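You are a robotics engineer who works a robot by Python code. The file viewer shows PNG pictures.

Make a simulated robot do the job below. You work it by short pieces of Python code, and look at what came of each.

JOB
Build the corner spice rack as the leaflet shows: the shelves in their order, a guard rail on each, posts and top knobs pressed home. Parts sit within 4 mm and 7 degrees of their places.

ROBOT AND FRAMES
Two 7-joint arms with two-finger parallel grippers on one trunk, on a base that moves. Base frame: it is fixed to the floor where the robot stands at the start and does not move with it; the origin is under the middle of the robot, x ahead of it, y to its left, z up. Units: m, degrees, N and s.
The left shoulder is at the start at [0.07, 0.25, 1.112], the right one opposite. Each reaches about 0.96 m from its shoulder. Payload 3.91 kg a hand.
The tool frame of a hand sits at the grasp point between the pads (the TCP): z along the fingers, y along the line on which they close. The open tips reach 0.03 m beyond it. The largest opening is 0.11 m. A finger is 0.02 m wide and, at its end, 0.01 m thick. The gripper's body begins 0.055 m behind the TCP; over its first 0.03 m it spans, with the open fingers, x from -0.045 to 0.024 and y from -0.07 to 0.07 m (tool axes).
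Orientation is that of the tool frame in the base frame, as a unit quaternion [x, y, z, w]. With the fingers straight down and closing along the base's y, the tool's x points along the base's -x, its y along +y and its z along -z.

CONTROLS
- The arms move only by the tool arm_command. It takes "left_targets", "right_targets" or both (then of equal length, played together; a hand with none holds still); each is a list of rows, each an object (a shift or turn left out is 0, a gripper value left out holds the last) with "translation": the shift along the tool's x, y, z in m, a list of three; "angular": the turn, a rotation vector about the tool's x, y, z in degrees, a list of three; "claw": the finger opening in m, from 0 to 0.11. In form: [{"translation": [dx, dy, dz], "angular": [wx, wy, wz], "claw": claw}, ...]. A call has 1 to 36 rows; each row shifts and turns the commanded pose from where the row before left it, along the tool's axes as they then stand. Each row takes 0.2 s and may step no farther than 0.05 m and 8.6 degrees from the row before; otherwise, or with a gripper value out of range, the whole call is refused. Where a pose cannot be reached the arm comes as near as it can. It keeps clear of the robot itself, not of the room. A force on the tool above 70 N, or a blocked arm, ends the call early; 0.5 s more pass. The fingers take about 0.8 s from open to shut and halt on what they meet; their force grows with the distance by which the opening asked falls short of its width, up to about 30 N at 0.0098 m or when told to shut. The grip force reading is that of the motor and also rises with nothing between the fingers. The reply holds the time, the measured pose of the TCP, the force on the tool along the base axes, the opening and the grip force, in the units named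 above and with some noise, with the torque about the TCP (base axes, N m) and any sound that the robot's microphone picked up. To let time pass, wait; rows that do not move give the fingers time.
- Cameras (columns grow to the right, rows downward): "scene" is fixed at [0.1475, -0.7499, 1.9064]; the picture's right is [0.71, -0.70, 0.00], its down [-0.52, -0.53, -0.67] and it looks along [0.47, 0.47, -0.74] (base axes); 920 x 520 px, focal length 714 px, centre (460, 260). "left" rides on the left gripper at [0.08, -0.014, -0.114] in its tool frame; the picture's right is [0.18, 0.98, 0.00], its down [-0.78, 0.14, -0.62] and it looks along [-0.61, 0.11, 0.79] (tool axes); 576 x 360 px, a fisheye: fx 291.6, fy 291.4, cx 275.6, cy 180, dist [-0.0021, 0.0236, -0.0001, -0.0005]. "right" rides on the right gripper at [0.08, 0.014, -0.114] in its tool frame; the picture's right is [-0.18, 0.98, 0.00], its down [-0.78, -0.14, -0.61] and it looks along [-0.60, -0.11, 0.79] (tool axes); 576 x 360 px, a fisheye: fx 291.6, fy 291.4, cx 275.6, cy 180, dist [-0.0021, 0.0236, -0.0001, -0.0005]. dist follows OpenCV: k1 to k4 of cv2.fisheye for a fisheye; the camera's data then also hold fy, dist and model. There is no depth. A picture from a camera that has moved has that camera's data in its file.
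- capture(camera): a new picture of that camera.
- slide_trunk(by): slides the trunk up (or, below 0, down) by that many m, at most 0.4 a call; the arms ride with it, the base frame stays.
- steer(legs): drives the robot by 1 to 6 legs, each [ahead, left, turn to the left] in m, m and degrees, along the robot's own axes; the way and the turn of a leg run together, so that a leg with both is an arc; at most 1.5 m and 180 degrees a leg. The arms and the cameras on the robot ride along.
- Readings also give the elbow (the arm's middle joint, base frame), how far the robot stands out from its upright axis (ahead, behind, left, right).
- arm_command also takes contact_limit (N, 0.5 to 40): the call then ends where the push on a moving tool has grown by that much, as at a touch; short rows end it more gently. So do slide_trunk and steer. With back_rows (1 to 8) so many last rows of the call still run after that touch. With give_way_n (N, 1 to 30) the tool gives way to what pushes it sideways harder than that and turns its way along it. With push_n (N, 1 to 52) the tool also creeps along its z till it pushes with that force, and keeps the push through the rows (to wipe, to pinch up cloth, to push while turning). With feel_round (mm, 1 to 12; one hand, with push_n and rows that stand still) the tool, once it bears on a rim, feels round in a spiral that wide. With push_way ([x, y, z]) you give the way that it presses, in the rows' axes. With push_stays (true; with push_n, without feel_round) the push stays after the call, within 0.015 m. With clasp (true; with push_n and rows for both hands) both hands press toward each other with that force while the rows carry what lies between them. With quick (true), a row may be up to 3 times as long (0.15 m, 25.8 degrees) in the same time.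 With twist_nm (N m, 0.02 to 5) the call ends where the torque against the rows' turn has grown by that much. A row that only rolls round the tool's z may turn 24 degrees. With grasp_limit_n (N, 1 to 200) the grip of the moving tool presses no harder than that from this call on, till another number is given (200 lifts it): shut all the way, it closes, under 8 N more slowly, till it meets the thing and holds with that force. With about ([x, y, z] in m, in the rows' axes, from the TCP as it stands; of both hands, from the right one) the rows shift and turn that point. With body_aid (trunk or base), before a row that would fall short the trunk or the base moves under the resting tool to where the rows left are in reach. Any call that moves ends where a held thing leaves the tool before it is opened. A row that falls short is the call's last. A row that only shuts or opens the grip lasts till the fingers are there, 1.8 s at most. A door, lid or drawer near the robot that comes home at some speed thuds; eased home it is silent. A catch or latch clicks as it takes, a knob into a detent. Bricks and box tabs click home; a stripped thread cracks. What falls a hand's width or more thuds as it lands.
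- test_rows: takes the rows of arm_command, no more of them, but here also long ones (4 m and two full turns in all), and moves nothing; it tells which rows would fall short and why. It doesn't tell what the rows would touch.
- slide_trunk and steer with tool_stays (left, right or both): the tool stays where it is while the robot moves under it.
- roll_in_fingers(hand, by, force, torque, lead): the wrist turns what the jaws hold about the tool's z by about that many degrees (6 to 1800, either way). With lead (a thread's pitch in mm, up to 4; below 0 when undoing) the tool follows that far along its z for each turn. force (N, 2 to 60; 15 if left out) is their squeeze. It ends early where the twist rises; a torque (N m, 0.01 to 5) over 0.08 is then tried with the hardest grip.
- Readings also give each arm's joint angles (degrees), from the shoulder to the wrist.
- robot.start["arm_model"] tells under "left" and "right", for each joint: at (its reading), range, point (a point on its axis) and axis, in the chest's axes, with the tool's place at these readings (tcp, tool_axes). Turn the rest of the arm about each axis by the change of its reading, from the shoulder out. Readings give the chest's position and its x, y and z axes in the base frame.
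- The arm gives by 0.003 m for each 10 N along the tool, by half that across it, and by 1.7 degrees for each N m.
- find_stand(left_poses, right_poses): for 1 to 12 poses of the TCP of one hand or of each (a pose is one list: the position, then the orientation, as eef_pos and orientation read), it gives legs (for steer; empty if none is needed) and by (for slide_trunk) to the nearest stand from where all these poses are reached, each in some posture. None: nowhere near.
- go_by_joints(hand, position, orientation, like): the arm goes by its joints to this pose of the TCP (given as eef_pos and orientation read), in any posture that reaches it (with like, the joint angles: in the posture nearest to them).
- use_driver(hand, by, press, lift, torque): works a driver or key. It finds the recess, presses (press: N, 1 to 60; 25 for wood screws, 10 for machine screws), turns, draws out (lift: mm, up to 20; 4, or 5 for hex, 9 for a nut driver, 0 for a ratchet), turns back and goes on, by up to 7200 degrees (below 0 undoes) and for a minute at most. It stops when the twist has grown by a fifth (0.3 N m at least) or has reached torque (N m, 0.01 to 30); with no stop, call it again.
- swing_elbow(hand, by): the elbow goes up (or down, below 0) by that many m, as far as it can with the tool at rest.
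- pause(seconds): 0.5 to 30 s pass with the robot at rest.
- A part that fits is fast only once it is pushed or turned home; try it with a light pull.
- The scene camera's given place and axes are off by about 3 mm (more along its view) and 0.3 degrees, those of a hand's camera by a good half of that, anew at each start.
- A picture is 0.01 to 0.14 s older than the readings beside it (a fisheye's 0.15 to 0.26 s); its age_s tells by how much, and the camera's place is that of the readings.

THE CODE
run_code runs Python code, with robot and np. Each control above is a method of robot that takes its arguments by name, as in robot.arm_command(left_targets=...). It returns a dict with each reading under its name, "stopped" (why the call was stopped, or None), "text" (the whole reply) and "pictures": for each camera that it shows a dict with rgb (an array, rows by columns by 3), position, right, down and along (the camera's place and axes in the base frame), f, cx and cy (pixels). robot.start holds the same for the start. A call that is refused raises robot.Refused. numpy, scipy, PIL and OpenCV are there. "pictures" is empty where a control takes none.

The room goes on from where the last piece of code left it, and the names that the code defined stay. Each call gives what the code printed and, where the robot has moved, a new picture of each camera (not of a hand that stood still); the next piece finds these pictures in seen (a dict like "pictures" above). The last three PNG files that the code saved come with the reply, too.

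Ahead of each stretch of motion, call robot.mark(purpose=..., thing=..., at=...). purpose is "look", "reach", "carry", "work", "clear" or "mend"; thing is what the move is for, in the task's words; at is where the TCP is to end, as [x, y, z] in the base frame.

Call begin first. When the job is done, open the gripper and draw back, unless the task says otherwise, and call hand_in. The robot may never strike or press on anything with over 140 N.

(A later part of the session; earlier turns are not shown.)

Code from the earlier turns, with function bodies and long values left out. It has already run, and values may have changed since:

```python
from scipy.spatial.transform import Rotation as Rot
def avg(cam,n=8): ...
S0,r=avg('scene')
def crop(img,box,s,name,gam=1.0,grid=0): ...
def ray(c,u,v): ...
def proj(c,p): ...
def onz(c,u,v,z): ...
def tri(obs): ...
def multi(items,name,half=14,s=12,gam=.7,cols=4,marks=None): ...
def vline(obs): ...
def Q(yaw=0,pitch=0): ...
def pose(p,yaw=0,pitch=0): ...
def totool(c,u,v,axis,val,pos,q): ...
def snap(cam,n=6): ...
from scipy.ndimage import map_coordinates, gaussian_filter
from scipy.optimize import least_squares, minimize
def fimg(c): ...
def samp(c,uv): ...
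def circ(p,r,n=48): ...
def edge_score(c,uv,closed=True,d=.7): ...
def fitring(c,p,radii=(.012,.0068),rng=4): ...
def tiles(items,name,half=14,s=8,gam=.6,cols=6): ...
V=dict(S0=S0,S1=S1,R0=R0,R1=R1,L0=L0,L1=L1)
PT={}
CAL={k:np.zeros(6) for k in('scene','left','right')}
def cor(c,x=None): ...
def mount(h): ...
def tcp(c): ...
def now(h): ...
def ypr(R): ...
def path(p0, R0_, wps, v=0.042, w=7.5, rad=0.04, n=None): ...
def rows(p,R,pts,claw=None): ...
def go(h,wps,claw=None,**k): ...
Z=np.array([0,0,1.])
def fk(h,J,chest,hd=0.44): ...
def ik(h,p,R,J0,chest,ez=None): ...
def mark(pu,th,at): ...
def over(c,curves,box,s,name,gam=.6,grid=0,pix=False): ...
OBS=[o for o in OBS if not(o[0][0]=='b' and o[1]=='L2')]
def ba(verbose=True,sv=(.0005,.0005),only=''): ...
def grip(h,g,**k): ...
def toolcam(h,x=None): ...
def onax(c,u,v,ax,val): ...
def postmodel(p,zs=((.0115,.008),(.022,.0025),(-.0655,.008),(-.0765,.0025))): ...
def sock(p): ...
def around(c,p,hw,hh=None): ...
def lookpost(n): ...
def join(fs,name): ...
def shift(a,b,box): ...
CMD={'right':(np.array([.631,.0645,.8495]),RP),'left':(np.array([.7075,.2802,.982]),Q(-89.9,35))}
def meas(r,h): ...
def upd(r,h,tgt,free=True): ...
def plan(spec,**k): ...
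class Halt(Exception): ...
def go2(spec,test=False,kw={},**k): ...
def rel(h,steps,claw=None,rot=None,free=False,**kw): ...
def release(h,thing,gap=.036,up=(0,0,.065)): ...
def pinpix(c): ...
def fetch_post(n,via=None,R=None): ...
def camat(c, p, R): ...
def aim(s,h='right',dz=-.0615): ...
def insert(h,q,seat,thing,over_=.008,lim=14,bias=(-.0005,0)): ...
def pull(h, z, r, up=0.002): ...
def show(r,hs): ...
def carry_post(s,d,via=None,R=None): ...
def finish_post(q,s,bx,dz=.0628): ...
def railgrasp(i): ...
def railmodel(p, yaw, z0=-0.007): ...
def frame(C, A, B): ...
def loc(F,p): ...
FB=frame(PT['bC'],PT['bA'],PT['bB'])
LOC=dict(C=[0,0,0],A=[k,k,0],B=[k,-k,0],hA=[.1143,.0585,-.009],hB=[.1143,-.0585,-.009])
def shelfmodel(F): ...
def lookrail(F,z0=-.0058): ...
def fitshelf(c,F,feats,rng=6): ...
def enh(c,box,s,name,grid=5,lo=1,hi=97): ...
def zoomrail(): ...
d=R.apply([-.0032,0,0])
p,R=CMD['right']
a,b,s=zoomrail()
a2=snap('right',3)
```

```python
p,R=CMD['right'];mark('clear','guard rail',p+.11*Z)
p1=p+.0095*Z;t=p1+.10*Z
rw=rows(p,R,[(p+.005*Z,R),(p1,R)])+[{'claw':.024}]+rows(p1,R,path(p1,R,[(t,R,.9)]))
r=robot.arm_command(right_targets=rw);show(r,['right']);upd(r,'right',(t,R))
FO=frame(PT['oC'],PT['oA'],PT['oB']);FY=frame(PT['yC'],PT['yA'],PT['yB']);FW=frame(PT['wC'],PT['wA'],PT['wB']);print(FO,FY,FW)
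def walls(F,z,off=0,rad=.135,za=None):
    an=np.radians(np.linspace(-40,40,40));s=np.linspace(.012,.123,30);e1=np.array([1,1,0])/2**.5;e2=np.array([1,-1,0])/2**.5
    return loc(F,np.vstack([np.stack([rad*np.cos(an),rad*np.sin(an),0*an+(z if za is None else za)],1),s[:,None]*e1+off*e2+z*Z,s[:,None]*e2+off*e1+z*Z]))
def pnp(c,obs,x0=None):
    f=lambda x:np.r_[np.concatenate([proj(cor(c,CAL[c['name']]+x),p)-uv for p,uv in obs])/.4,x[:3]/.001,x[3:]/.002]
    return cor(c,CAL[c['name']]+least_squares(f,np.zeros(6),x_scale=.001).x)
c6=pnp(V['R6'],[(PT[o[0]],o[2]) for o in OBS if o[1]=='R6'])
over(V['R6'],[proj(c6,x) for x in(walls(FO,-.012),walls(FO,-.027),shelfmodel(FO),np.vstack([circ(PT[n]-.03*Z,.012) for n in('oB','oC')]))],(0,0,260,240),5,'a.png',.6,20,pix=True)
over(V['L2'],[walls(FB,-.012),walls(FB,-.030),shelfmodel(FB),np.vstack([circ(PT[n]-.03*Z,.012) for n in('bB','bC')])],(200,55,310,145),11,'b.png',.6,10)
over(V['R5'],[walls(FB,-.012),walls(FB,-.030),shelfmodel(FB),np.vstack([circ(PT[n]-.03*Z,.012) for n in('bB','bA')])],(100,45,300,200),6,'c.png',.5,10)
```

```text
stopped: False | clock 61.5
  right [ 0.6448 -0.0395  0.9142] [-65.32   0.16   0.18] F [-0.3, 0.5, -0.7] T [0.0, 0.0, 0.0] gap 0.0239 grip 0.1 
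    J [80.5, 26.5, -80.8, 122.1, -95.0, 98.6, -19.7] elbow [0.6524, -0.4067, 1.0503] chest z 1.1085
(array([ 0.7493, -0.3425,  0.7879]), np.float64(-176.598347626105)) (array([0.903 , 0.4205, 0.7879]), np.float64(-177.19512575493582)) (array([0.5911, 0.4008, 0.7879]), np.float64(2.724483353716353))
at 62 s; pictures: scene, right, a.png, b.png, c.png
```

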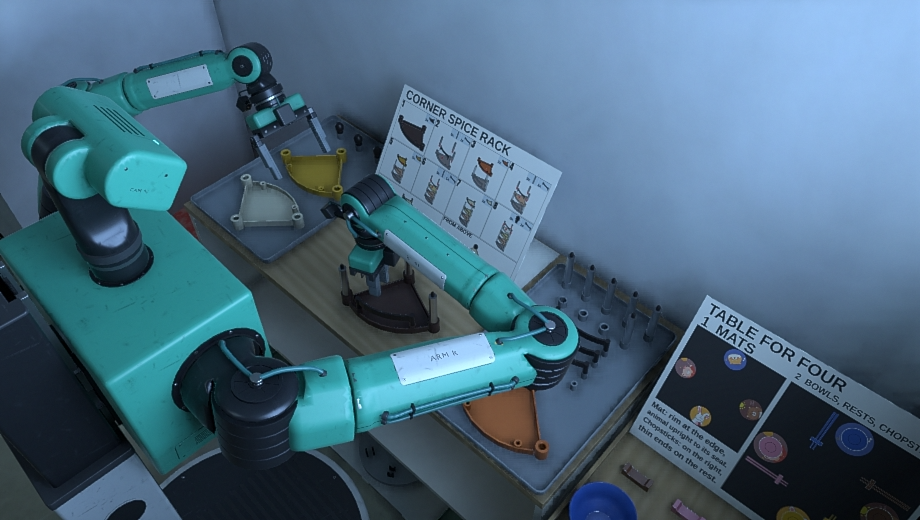

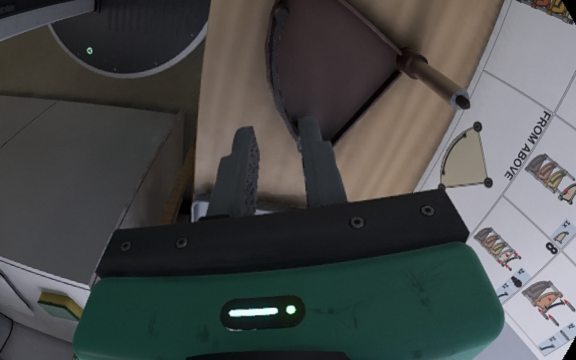

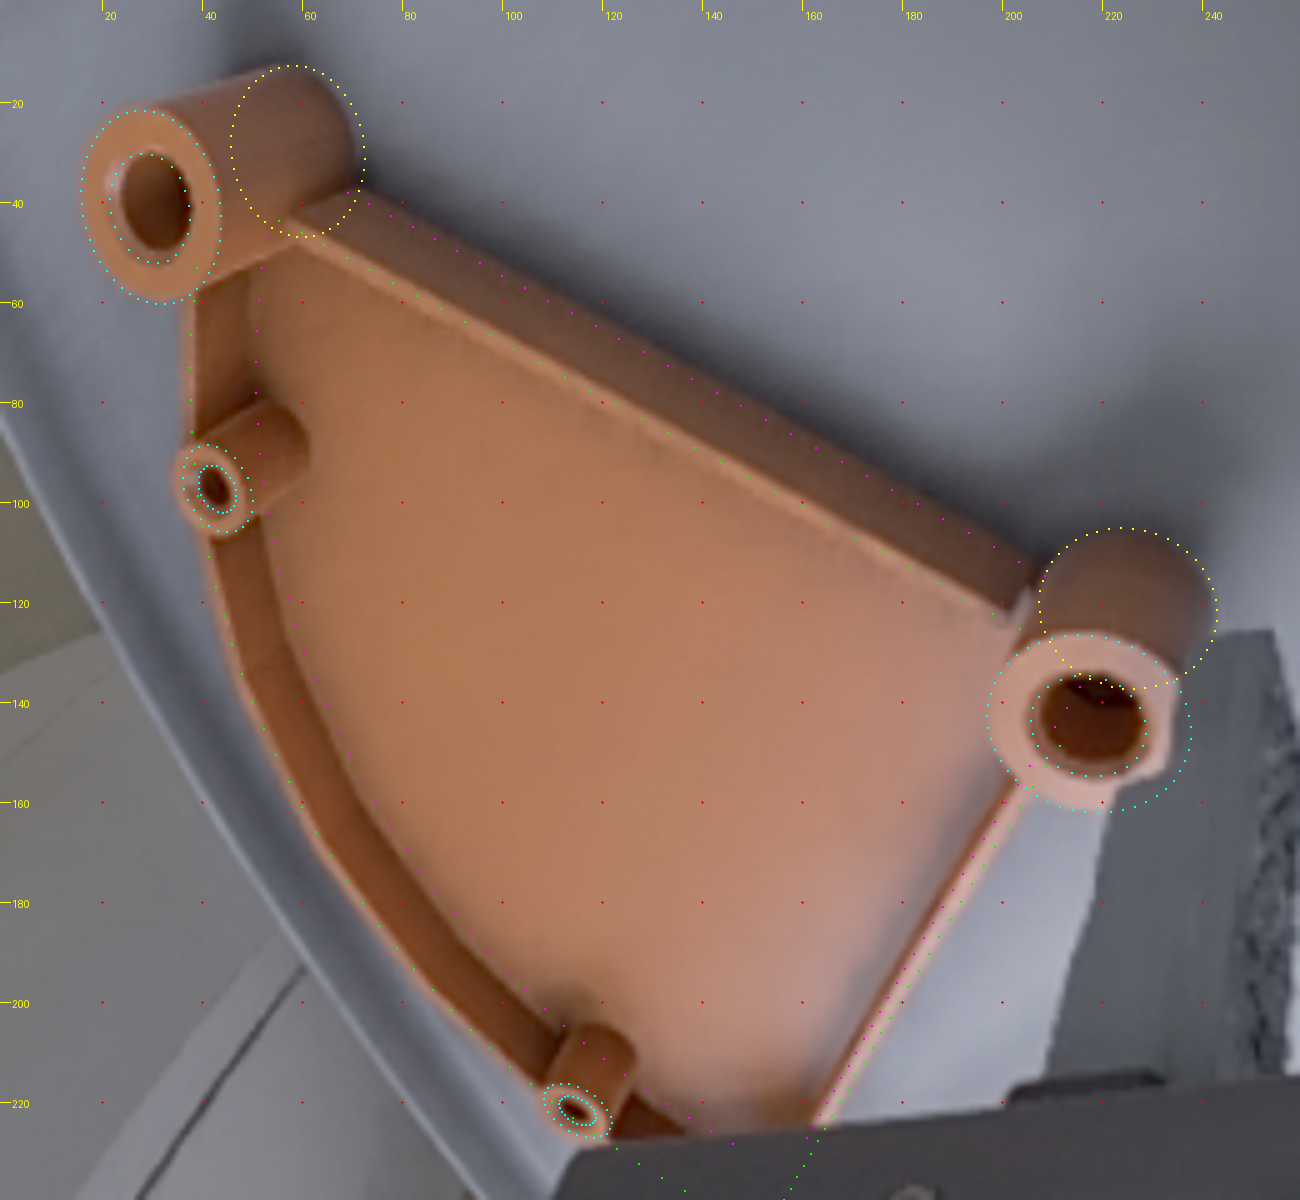

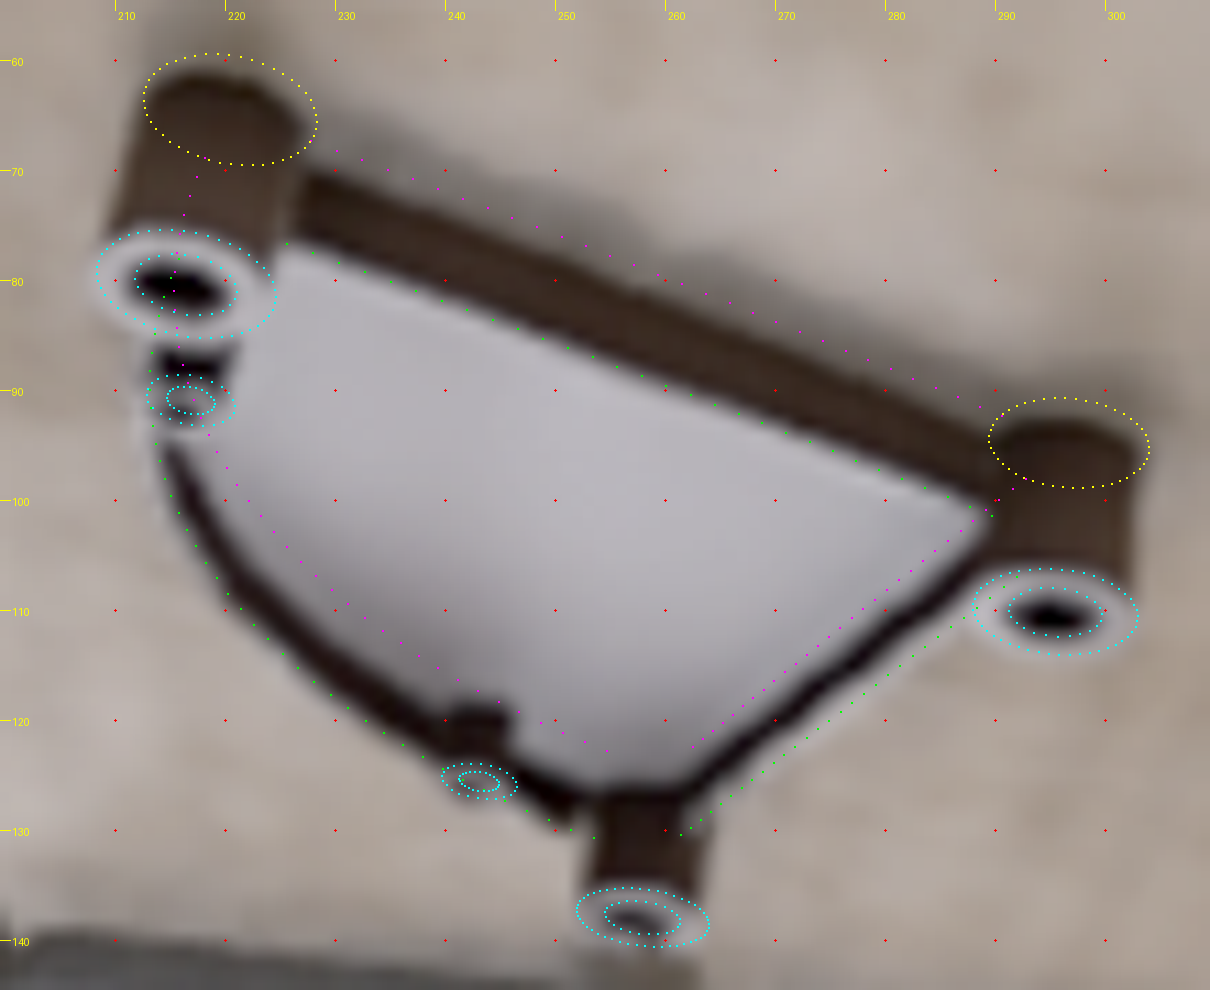

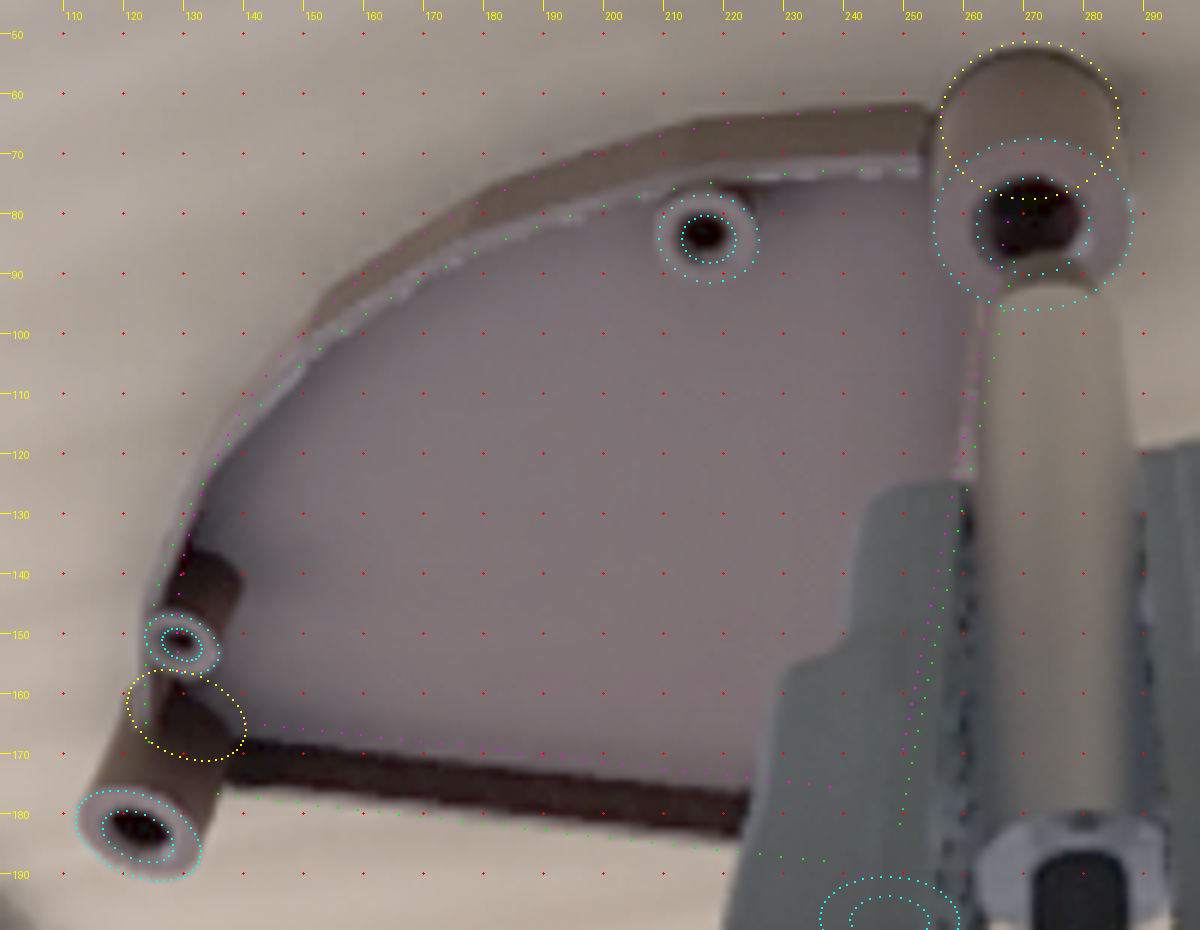

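```python
tc=toolcam('right');print('tip',onax(tc,268,122.5,0,.01),onax(tc,254,125.5,0,.01),onax(tc,296,118,0,.01))
e1=np.array([1,1,0])/2**.5;e2=np.array([1,-1,0])/2**.5
g=loc(FO,.06*e1+.0075*Z);RS=Q(FO[1]+45);print(g,ypr(RS))
mark('reach','orange shelf',g)
gb=g+[0,.003,0]
r=go('right',[([.68,-.2,.925],Q(-95)),(gb+.07*Z,RS),(gb+.02*Z,RS,.7)],.024)
a=snap('right',3);p,R=CMD['right'];c=camat(a,p,R)
G,it=fitshelf(c,FO,[('C',(.012,.007)),('B',(.012,.007)),('hB',(.0065,.0035)),('hA',(.0065,.0035))],rng=7)
print('grasp',loc(G,.06*e1+.0075*Z),p)
over(a,[proj(c,x) for x in(walls(G,-.013),shelfmodel(G))],(0,0,360,240),3.5,'a.png',.6,20,pix=True)
```

```text
tip [ 0.01   -0.0044  0.0311] [ 0.01   -0.0124  0.0303] [0.01   0.0115 0.0313]
[ 0.7095 -0.3874  0.7954] [-131.6   -0.     0. ]
stopped: False | clock 65.2
  right [ 0.7105 -0.3853  0.8139] [-131.54    0.29   -0.29] F [0.8, -0.4, -0.3] T [0.03, 0.02, -0.01] gap 0.0239 grip 0.0 
    J [66.6, 71.6, -78.6, 114.1, -100.9, 83.2, -5.6] elbow [0.4262, -0.6215, 1.0539] chest z 1.1089
    err mm [ 1.  -0.8 -1.5]
fit (array([ 0.7505, -0.3344,  0.7879]), np.float64(-173.5294225093779)) res mm [ 3.5  4.2 -0.4 -3.6  2.7 -3.7 -5.7  3.1]
grasp [ 0.7131 -0.3814  0.7954] [ 0.71   -0.3848  0.8146]
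at 65 s; pictures: scene, right, a.png
```

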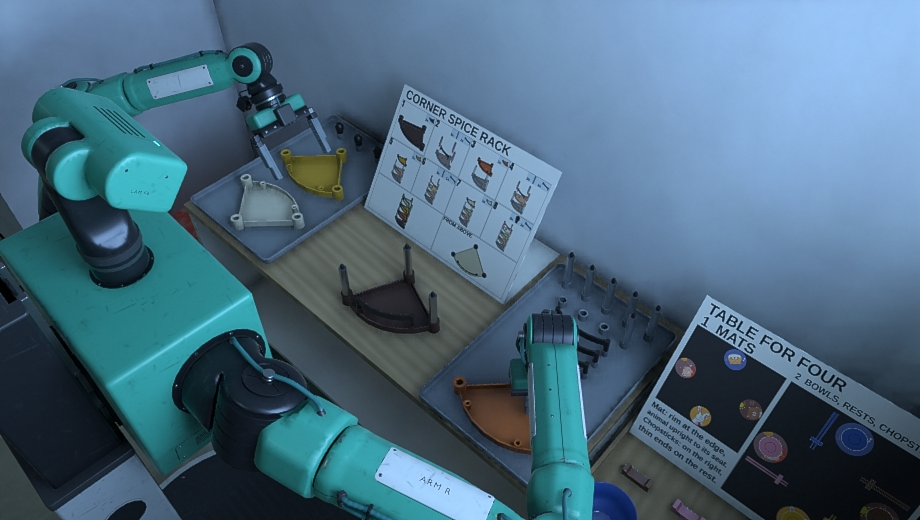

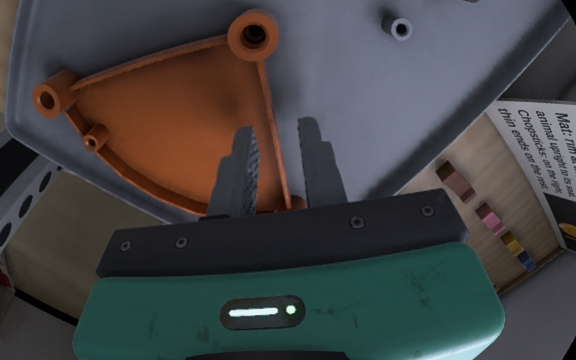

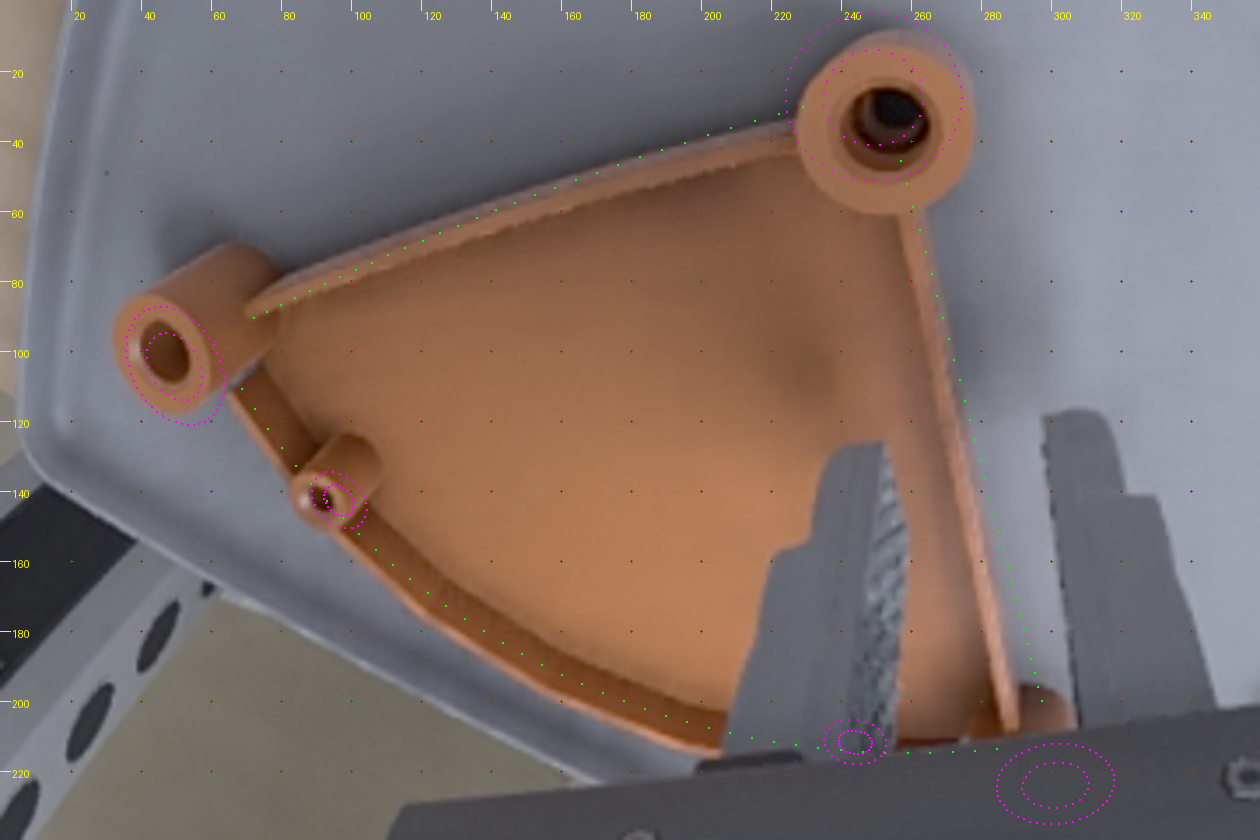

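```python
V['R8']=a
G,it=fitshelf(c,FO,[('C',(.012,.007)),('B',(.012,.007)),('hB',(.0065,.0035))],rng=7)
for (cc,uv,U,n) in it[:2]: OBS.append(('o'+n,'R8',uv,.4))
g=loc(G,.06*e1+.0085*Z);print(g,p,ypr(R))
print('wall in tool',[onax(tc,u,v,2,p[2]-.775) for u,v in[(260,62),(272,125),(287.5,205)]])
assert np.linalg.norm((g-p)[:2])<.005 and abs(G[1]-FO[1])<1.5
RS=Q(FO[1]+45)
r=go('right',[(g+.008*Z,RS,.4),(g,RS,.25)])
r=rel('right',[0*Z],0.0)
a=snap('right',3);p,R=CMD['right'];c=camat(a,p,R)
G,it=fitshelf(c,FO,[('C',(.012,.007)),('B',(.012,.007)),('hB',(.0065,.0035))],rng=7);GA=a
over(a,[proj(c,x) for x in(walls(G,-.013),shelfmodel(G))],(0,0,360,240),3.5,'a.png',.6,20,pix=True)
```

```text
fit (array([ 0.7458, -0.3379,  0.7879]), np.float64(-177.0313788597086)) res mm [-1.2  0.7  0.2 -0.8  1.   0.1]
[ 0.7056 -0.3825  0.7964] [ 0.71   -0.3848  0.8146] [-131.58    0.09   -0.09]
wall in tool [array([ 0.0432, -0.0027,  0.0396]), array([ 0.0038, -0.0034,  0.0396]), array([-0.0619, -0.0041,  0.0396])]
stopped: False | clock 66.2
  right [ 0.7069 -0.3832  0.7979] [-131.54    0.11   -0.31] F [1.6, 0.3, 3.9] T [0.02, 0.05, 0.06] gap 0.0239 grip 0.0 
    J [66.8, 71.5, -81.5, 114.2, -102.2, 80.6, -4.9] elbow [0.4262, -0.6215, 1.0539] chest z 1.1093
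    err mm [ 1.2 -0.7  1.5]
stopped: False | clock 66.8
  right [ 0.706  -0.3824  0.798 ] [-131.46    0.05   -0.16] F [-1.6, 0.5, 5.5] T [0.0, 0.0, 0.04] gap 0.0024 grip 29.8 
    J [66.7, 71.5, -81.5, 114.3, -102.2, 80.6, -4.9] elbow [0.4262, -0.6215, 1.0539] chest z 1.1092
fit (array([ 0.7467, -0.3376,  0.7879]), np.float64(-175.94945314571808)) res mm [-4.5  2.6  1.6 -1.5  2.9 -1.2]
at 67 s; pictures: scene, right, a.png
```

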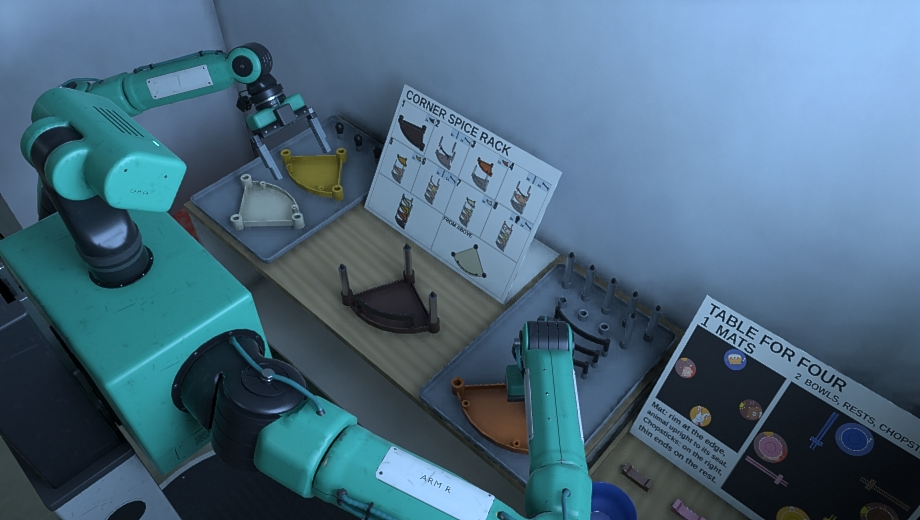

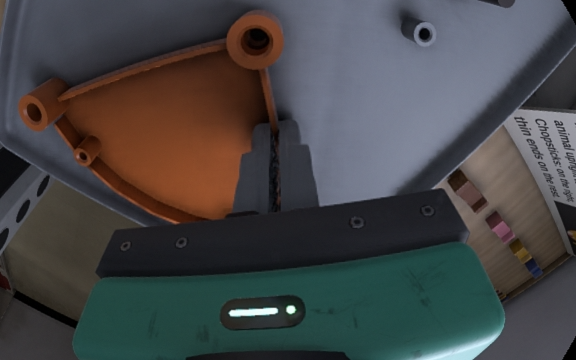

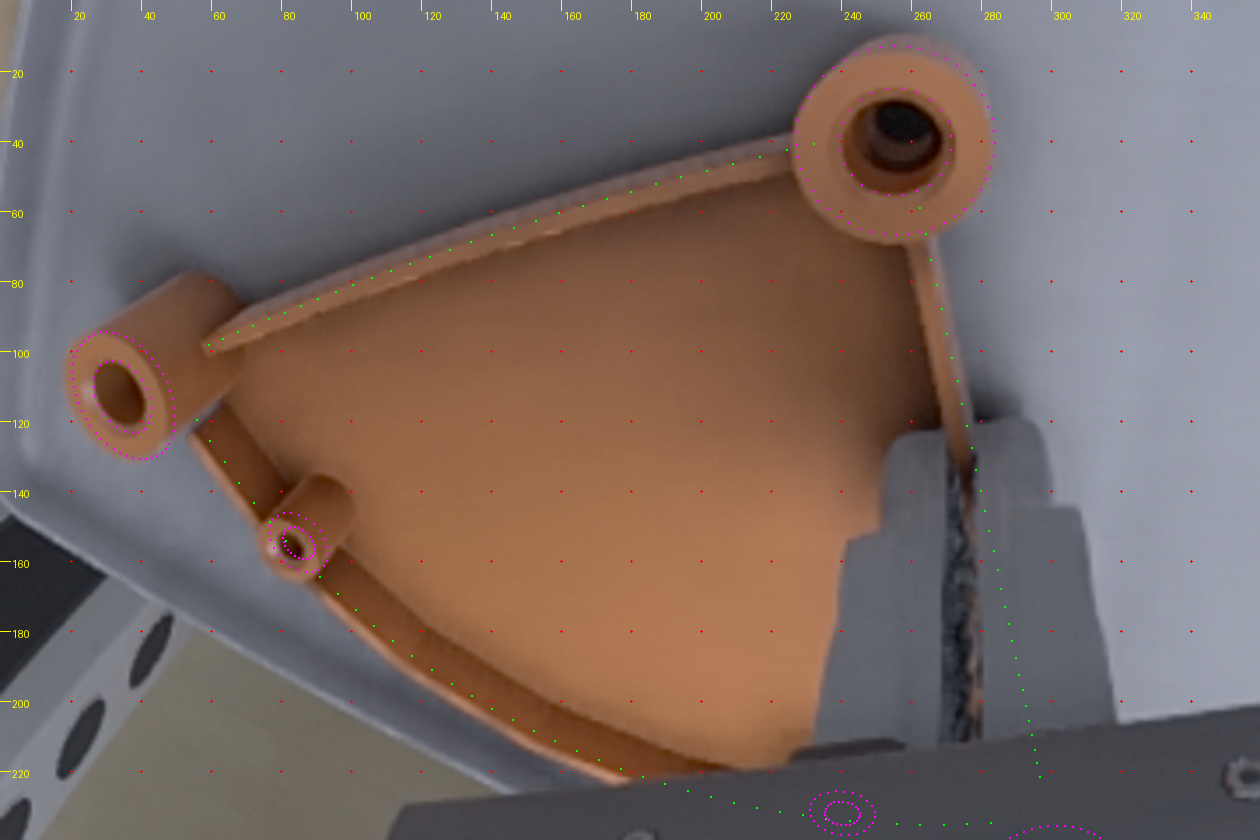

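```python
s=snap('scene');print('B shift in scene',shift(S0,s,(450,372,472,398)),shift(S0,s,(460,400,500,445)))
def ringobs(c,P,rad,uv0=None,rng=3):
    if uv0 is not None:
        o,d=ray(c,*uv0);P=o+d*np.linalg.norm(P-o)
    return fitring(c,P,radii=rad,rng=rng)
def edgefit(c,curves,x0,T,prior,iters=(4,2,1.5,1.)):
    # curves: local 3D polylines; T(x,pts)->world; nearest strong edge along normals, robust least squares
    x=np.array(x0,float)
    for rng in iters:
        tg=[];N=[];Wt=[]
        for cu in curves:
            uv=proj(c,T(x,cu));t=np.gradient(uv,axis=0);n=np.stack([t[:,1],-t[:,0]],1);n/=np.linalg.norm(n,axis=1)[:,None]
            ds=np.arange(-rng,rng+.01,.125);P=uv[:,None]+ds[None,:,None]*n[:,None]
            g=np.linalg.norm(samp(c,P+.6*n[:,None])-samp(c,P-.6*n[:,None]),axis=2)
            g=gaussian_filter(g,(.7,2),mode='nearest')*np.exp(-.25*(ds/rng)**2);j=g.argmax(1)
            ok=(j>0)&(j<len(ds)-1)&(uv[:,0]>2)&(uv[:,1]>2)&(uv[:,0]<c['rgb'].shape[1]-2)
            tg.append(uv+ds[j][:,None]*n);N.append(n);Wt.append(np.minimum(g.max(1)/.05,1)*ok)
        tg=np.vstack(tg);N=np.vstack(N);Wt=np.concatenate(Wt);A=np.vstack(curves)
        s_=least_squares(lambda x:np.r_[((proj(c,T(x,A))-tg)*N).sum(1)*Wt/.5,(x-x0)/prior],x,x_scale=prior,loss='cauchy');x=s_.x
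    print('edge rms px',round(np.sqrt(np.median(s_.fun[:len(A)]**2))*.5,2));return x
def Tpose(x,pts): return x[:3]+Rot.from_euler('ZYX',x[3:6],degrees=True).apply(pts)
def rings(names):
    return [circ(LOC[n],rr,64 if len(n)==1 else 32) for n in names for rr in((.012,.007) if len(n)==1 else(.0065,))]
p,R=meas(r,'right');c=camat(GA,p,R)
x0=np.r_[onz(c,254.5,41,.789),-176.6,0,0]
x=edgefit(c,rings(['C','B']),x0,Tpose,np.array([.005,.005,.004,2,.5,.5]));print(x,'C in tool',R.inv().apply(x[:3]-p))
over(GA,[proj(c,Tpose(x,np.vstack(rings(['C','B','hB'])))),proj(c,Tpose(x,walls((0*Z,0),-.013)))],(0,0,360,240),3.5,'a.png',.6,20,pix=True)
c8=cor(V['R8']);x8=edgefit(c8,rings(['C','B']),np.r_[onz(c8,252.5,36,.788),-176.6,0,0],Tpose,np.array([.005,.005,.004,2,.2,.2]));print(x8,FO,tcp(V['R8'])[0],ypr(tcp(V['R8'])[1]))
```

```text
B shift in scene (array([-3.02, -0.02]), 0.883) (array([-2.66,  0.13]), 0.882)
edge rms px 0.08
[   0.7457   -0.3371    0.7907 -176.3288    0.1364    0.1825] C in tool [ 0.0603 -0.0002  0.0072]
edge rms px 0.08
[   0.7468   -0.3382    0.7899 -176.7832    0.0604    0.0478] (array([ 0.7493, -0.3425,  0.7879]), np.float64(-176.598347626105)) [ 0.7089 -0.3847  0.8136] [-131.5     0.32   -0.34]
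at 67 s; pictures: a.png
```

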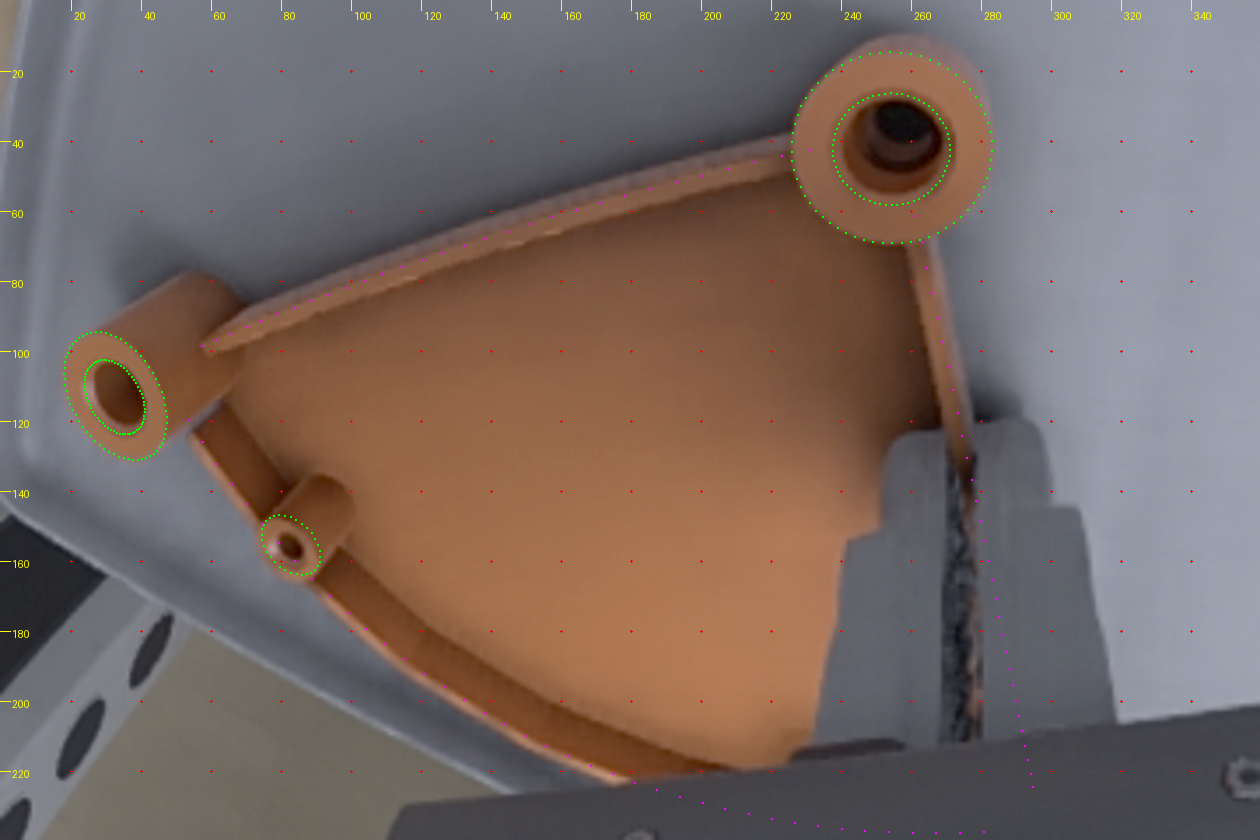

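```python
for n,box in dict(p4=(640,298,668,345),p0=(560,245,582,268),traycorner=(520,470,560,505),rails=(590,335,615,370),trayedge=(470,315,500,345),far=(660,320,690,350)).items():
    try: print(n,shift(S0,s,box))
    except Exception as e: print(n,'fail')
enh(S0,(415,340,520,460),6,'/tmp/1.jpg',10);enh(s,(415,340,520,460),6,'/tmp/2.jpg',10);join(['/tmp/1.jpg','/tmp/2.jpg'],'a.png')
c6=cor(V['R6']);x6=edgefit(c6,rings(['C','B']),np.r_[PT['oC'],-176.6,0,0],Tpose,np.array([.005,.005,.004,2,.2,.2]));print(x6)
c7=cor(V['R7']);x7=edgefit(c7,rings(['C','B']),np.r_[PT['oC'],-176.6,0,0],Tpose,np.array([.005,.005,.004,2,.2,.2]));print(x7)
print('holder r4 in R8',onz(c8,401,28,.7765),PT['r4'],'in GA',onz(c,424.5,33,.7765))
```

```text
p4 (array([-0.89,  0.29]), 0.975)
p0 (array([-0.27, -0.05]), 0.994)
traycorner (array([6.35, 8.83]), 0.456)
rails (array([-0.9 ,  0.27]), 0.989)
trayedge (array([ 0.3, -0.4]), 0.733)
far (array([-0.18,  0.17]), 0.995)
edge rms px 0.18
[   0.7496   -0.3408    0.788  -176.4634   -0.0329    0.4335]
edge rms px 0.2
[   0.748    -0.3427    0.7891 -176.5339   -0.0573    0.2927]
holder r4 in R8 [ 0.8005 -0.3944  0.7765] [ 0.802  -0.3976  0.8081] in GA [ 0.8027 -0.3965  0.7765]
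at 67 s; pictures: a.png
```

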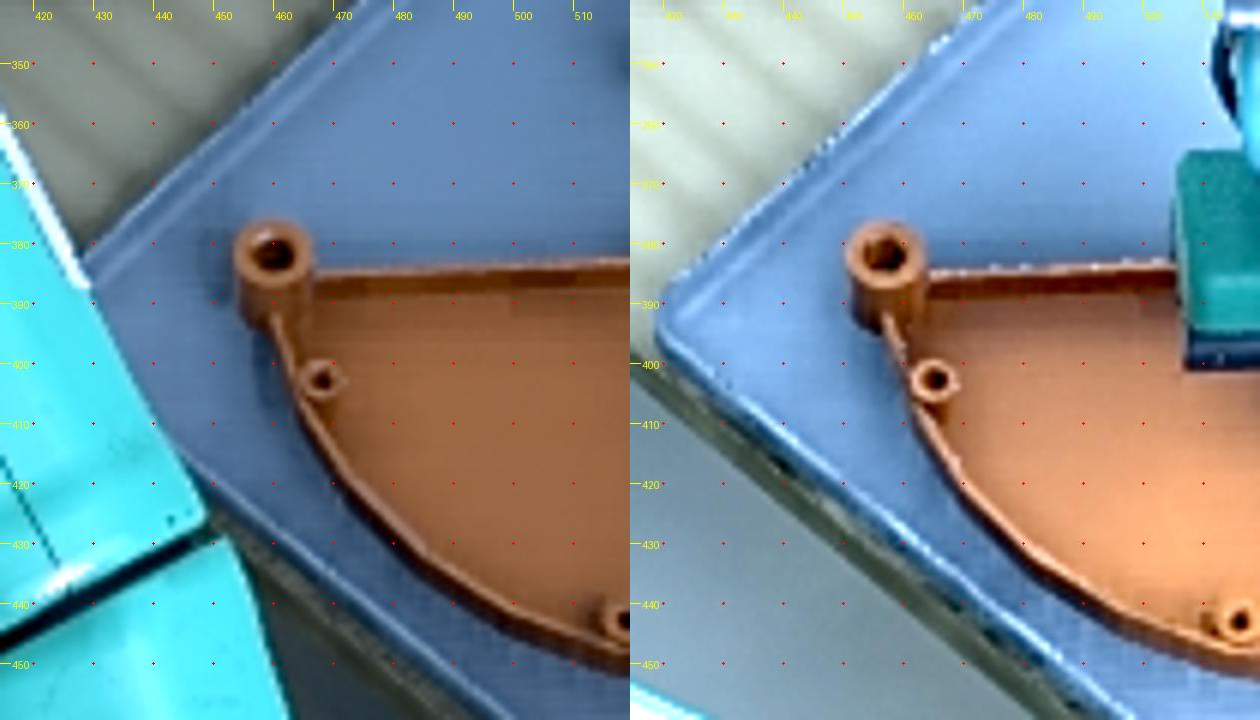

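```python
OBS=[o for o in OBS if o[1]!='R8']
for n in PT:
    if n[0] in 'pr': PT[n]=PT[n]+[-.001,.0007,0]
s_pre=s;l_pre=snap('left')
FB=(FB[0]+[.0006,-.0023,0],FB[1]+.3)
PITCH=.1035
def lev(i): return (FB[0]+i*PITCH*Z,FB[1])
F1=lev(1);RT=Q(F1[1]+45);seat=loc(F1,.0603*e1+.0085*Z);tg=seat+.024*Z;print(seat)
mark('carry','orange shelf',seat)
p,R=CMD['right']
r=go('right',[(p+.02*Z,R,.4),(p+[0,.02,.11],R),([.715,-.25,.945],Q(-122)),(tg+[0,-.005,.025],RT,.8),(tg+[0,-.003,0],RT,.4)])
def pins(F,dz=0):
    return np.vstack([circ(loc(F,LOC[n])+(z+dz)*Z,rr,24) for n in 'CAB' for z,rr in((.0755,.008),(.086,.0025))])
a=snap('right',4);b=snap('left',4);s=snap('scene',4)
p,R=CMD['right'];c=camat(a,p,R)
print('in-hand shift px',shift(GA,a,(232,20,278,62)),shift(GA,a,(22,97,46,128)))
x=edgefit(c,rings(['C','B']),np.r_[p+R.apply([.0603,0,.0072]),F1[1],0,0],Tpose,np.array([.005,.005,.004,2,1,1]));print(x,'C in tool',R.inv().apply(x[:3]-p))
def bosses(x): return Tpose(x,np.vstack([circ(np.array(LOC[n])+z*Z,.012) for n in 'CAB' for z in(0,-.028)]))
over(b,[bosses(x),pins(FB)],around(b,loc(F1,[.06,0,-.02]),70,45),9,'b.png',.6,10)
over(s,[bosses(x),pins(FB)],around(s,loc(F1,[.06,0,-.02]),70,50),9,'c.png',.6,10)
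over(a,[proj(c,bosses(x)),proj(c,pins(FB)),proj(c,shelfmodel(FB))],(0,0,360,240),3.5,'a.png',.6,20,pix=True)
```

```text
[ 0.7381 -0.0422  0.8964]
stopped: False | clock 70.9
  right [ 0.737  -0.0455  0.9203] [-110.87   -0.2     0.29] F [-0.9, 0.8, -0.8] T [0.01, -0.06, -0.01] gap 0.0024 grip 29.9 
    J [81.9, 26.3, -79.7, 107.8, -95.5, 98.3, 11.7] elbow [0.6533, -0.4056, 1.0612] chest z 1.1067
    err mm [-1.  -0.2 -0.1]
in-hand shift px (array([-0.01,  0.82]), 0.872) (array([ 0.43, -0.49]), 0.961)
edge rms px 0.13
[   0.7587    0.0109    0.913  -155.7817    0.3299    0.3274] C in tool [ 0.0601 -0.0003  0.0075]
at 71 s; pictures: scene, right, b.png, c.png, a.png
```

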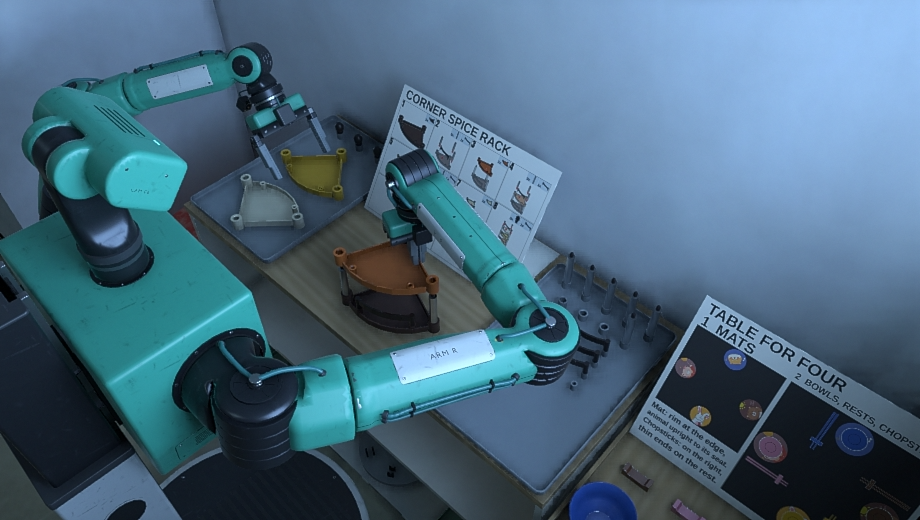

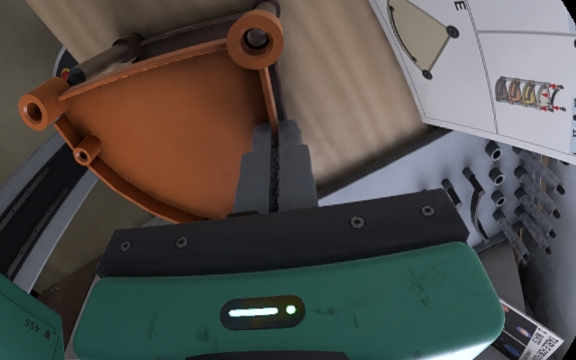

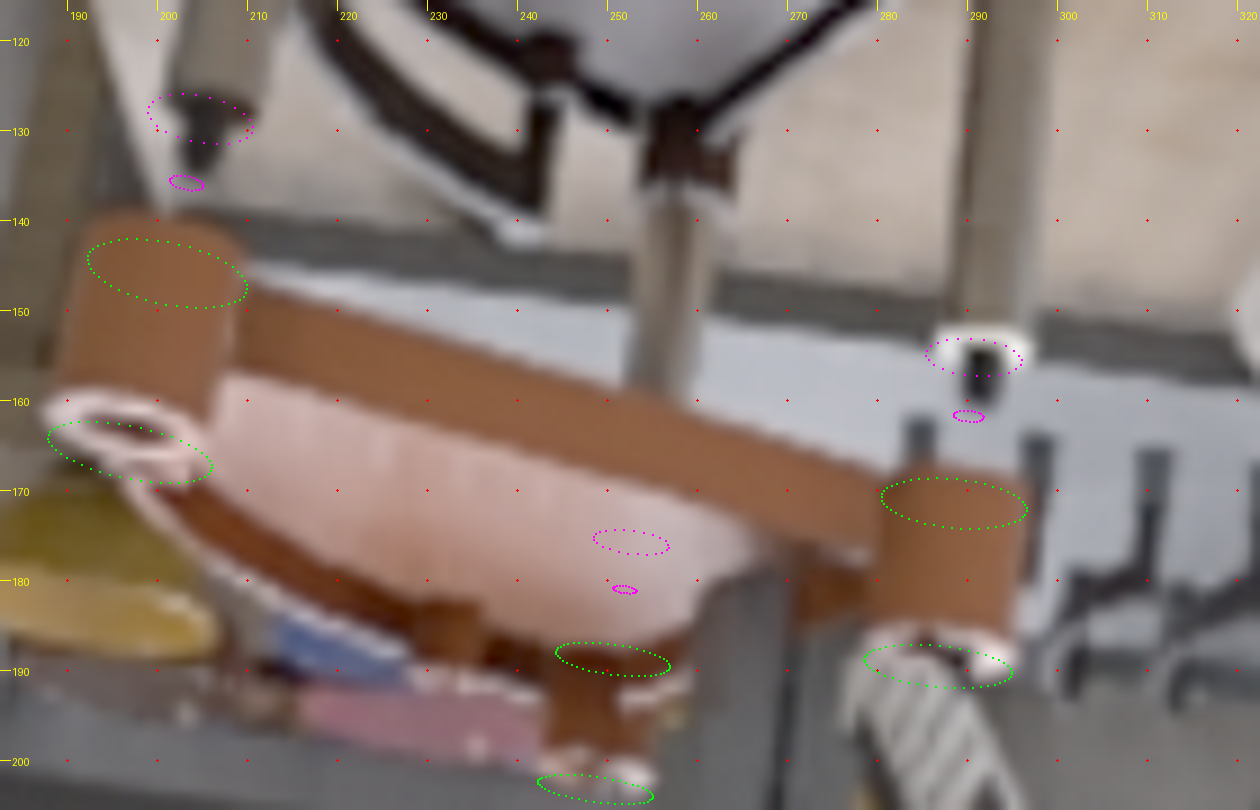

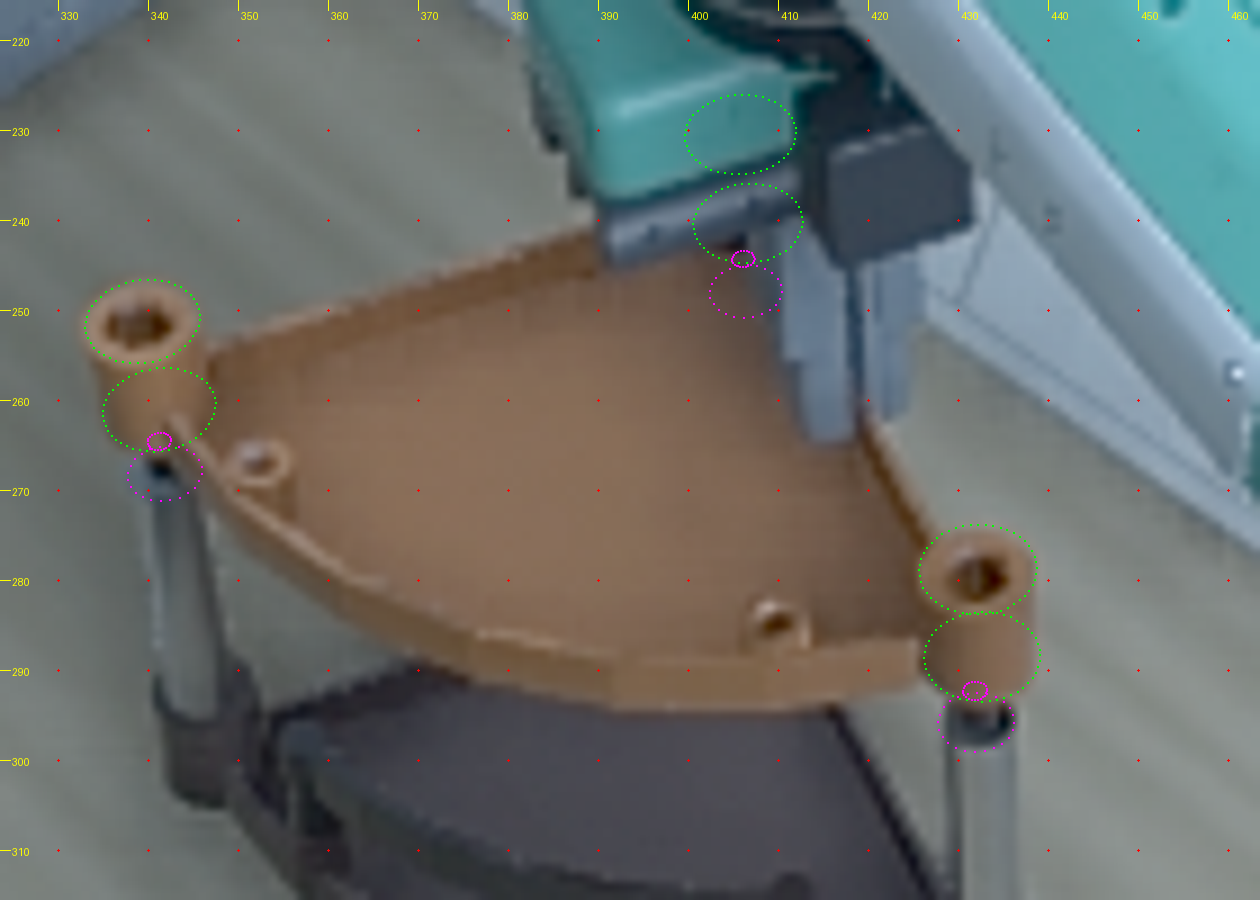

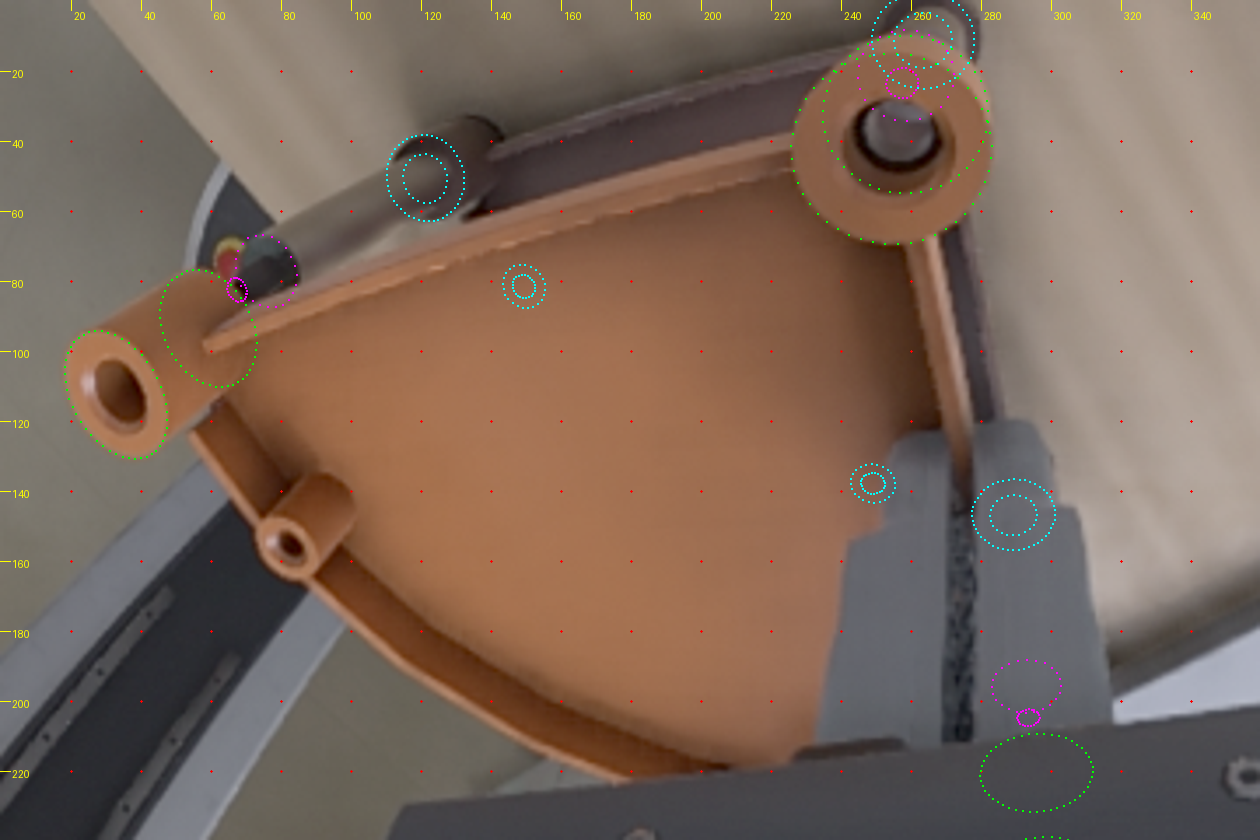

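```python
def lower(h,d,H,thing,lim=12,over_=.007,first=.006,dyaw=0,purpose='work',slow=.004):
    # d: world side shift, H: way down to the seat
    p=CMD[h][0];d=np.array([d[0],d[1],0]);mark(purpose,thing,p+d-H*Z)
    M=H-first-slow;n=max(1,int(np.ceil(M/.004)));m=int(np.ceil((over_+slow)/.002))
    st=[d*.6-Z*first*.4,d*.4-Z*first*.6]+[-Z*M/n]*n+[-Z*(over_+slow)/m]*m
    r=rel(h,st,rot=[[0,0,dyaw*.6],[0,0,dyaw*.4]],contact_limit=lim);z=meas(r,h)[0][2];print('   above seat mm',round((z-(p[2]-H))*1e3,1));return r,z
r,z=lower('right',(.0023,.0036),.0245,'orange shelf',purpose='carry')
a=snap('right',4);b=snap('left',4);s=snap('scene',4)
enh(b,around(b,loc(F1,[.06,0,-.02]),70,45),9,'b.png',10)
enh(s,around(s,loc(F1,[.06,0,-.02]),70,50),9,'c.png',10)
```

```text
stopped: True | clock 73.8
  > stopped in row 12 (right hand): the force on the tool changed by as much as was asked; the commanded pose now lies on the row's line, as far along as the tool got
  right [ 0.7387 -0.0408  0.8971] [-110.72    0.01    0.05] F [1.0, -0.7, 0.2] T [0.0, 0.0, 0.02] gap 0.0024 grip 29.6 
    J [80.1, 25.6, -81.1, 106.8, -97.5, 96.8, 11.3] elbow [0.6563, -0.4006, 1.0462] chest z 1.1066
   above seat mm 1.2
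at 74 s; pictures: scene, right, b.png, c.png
```

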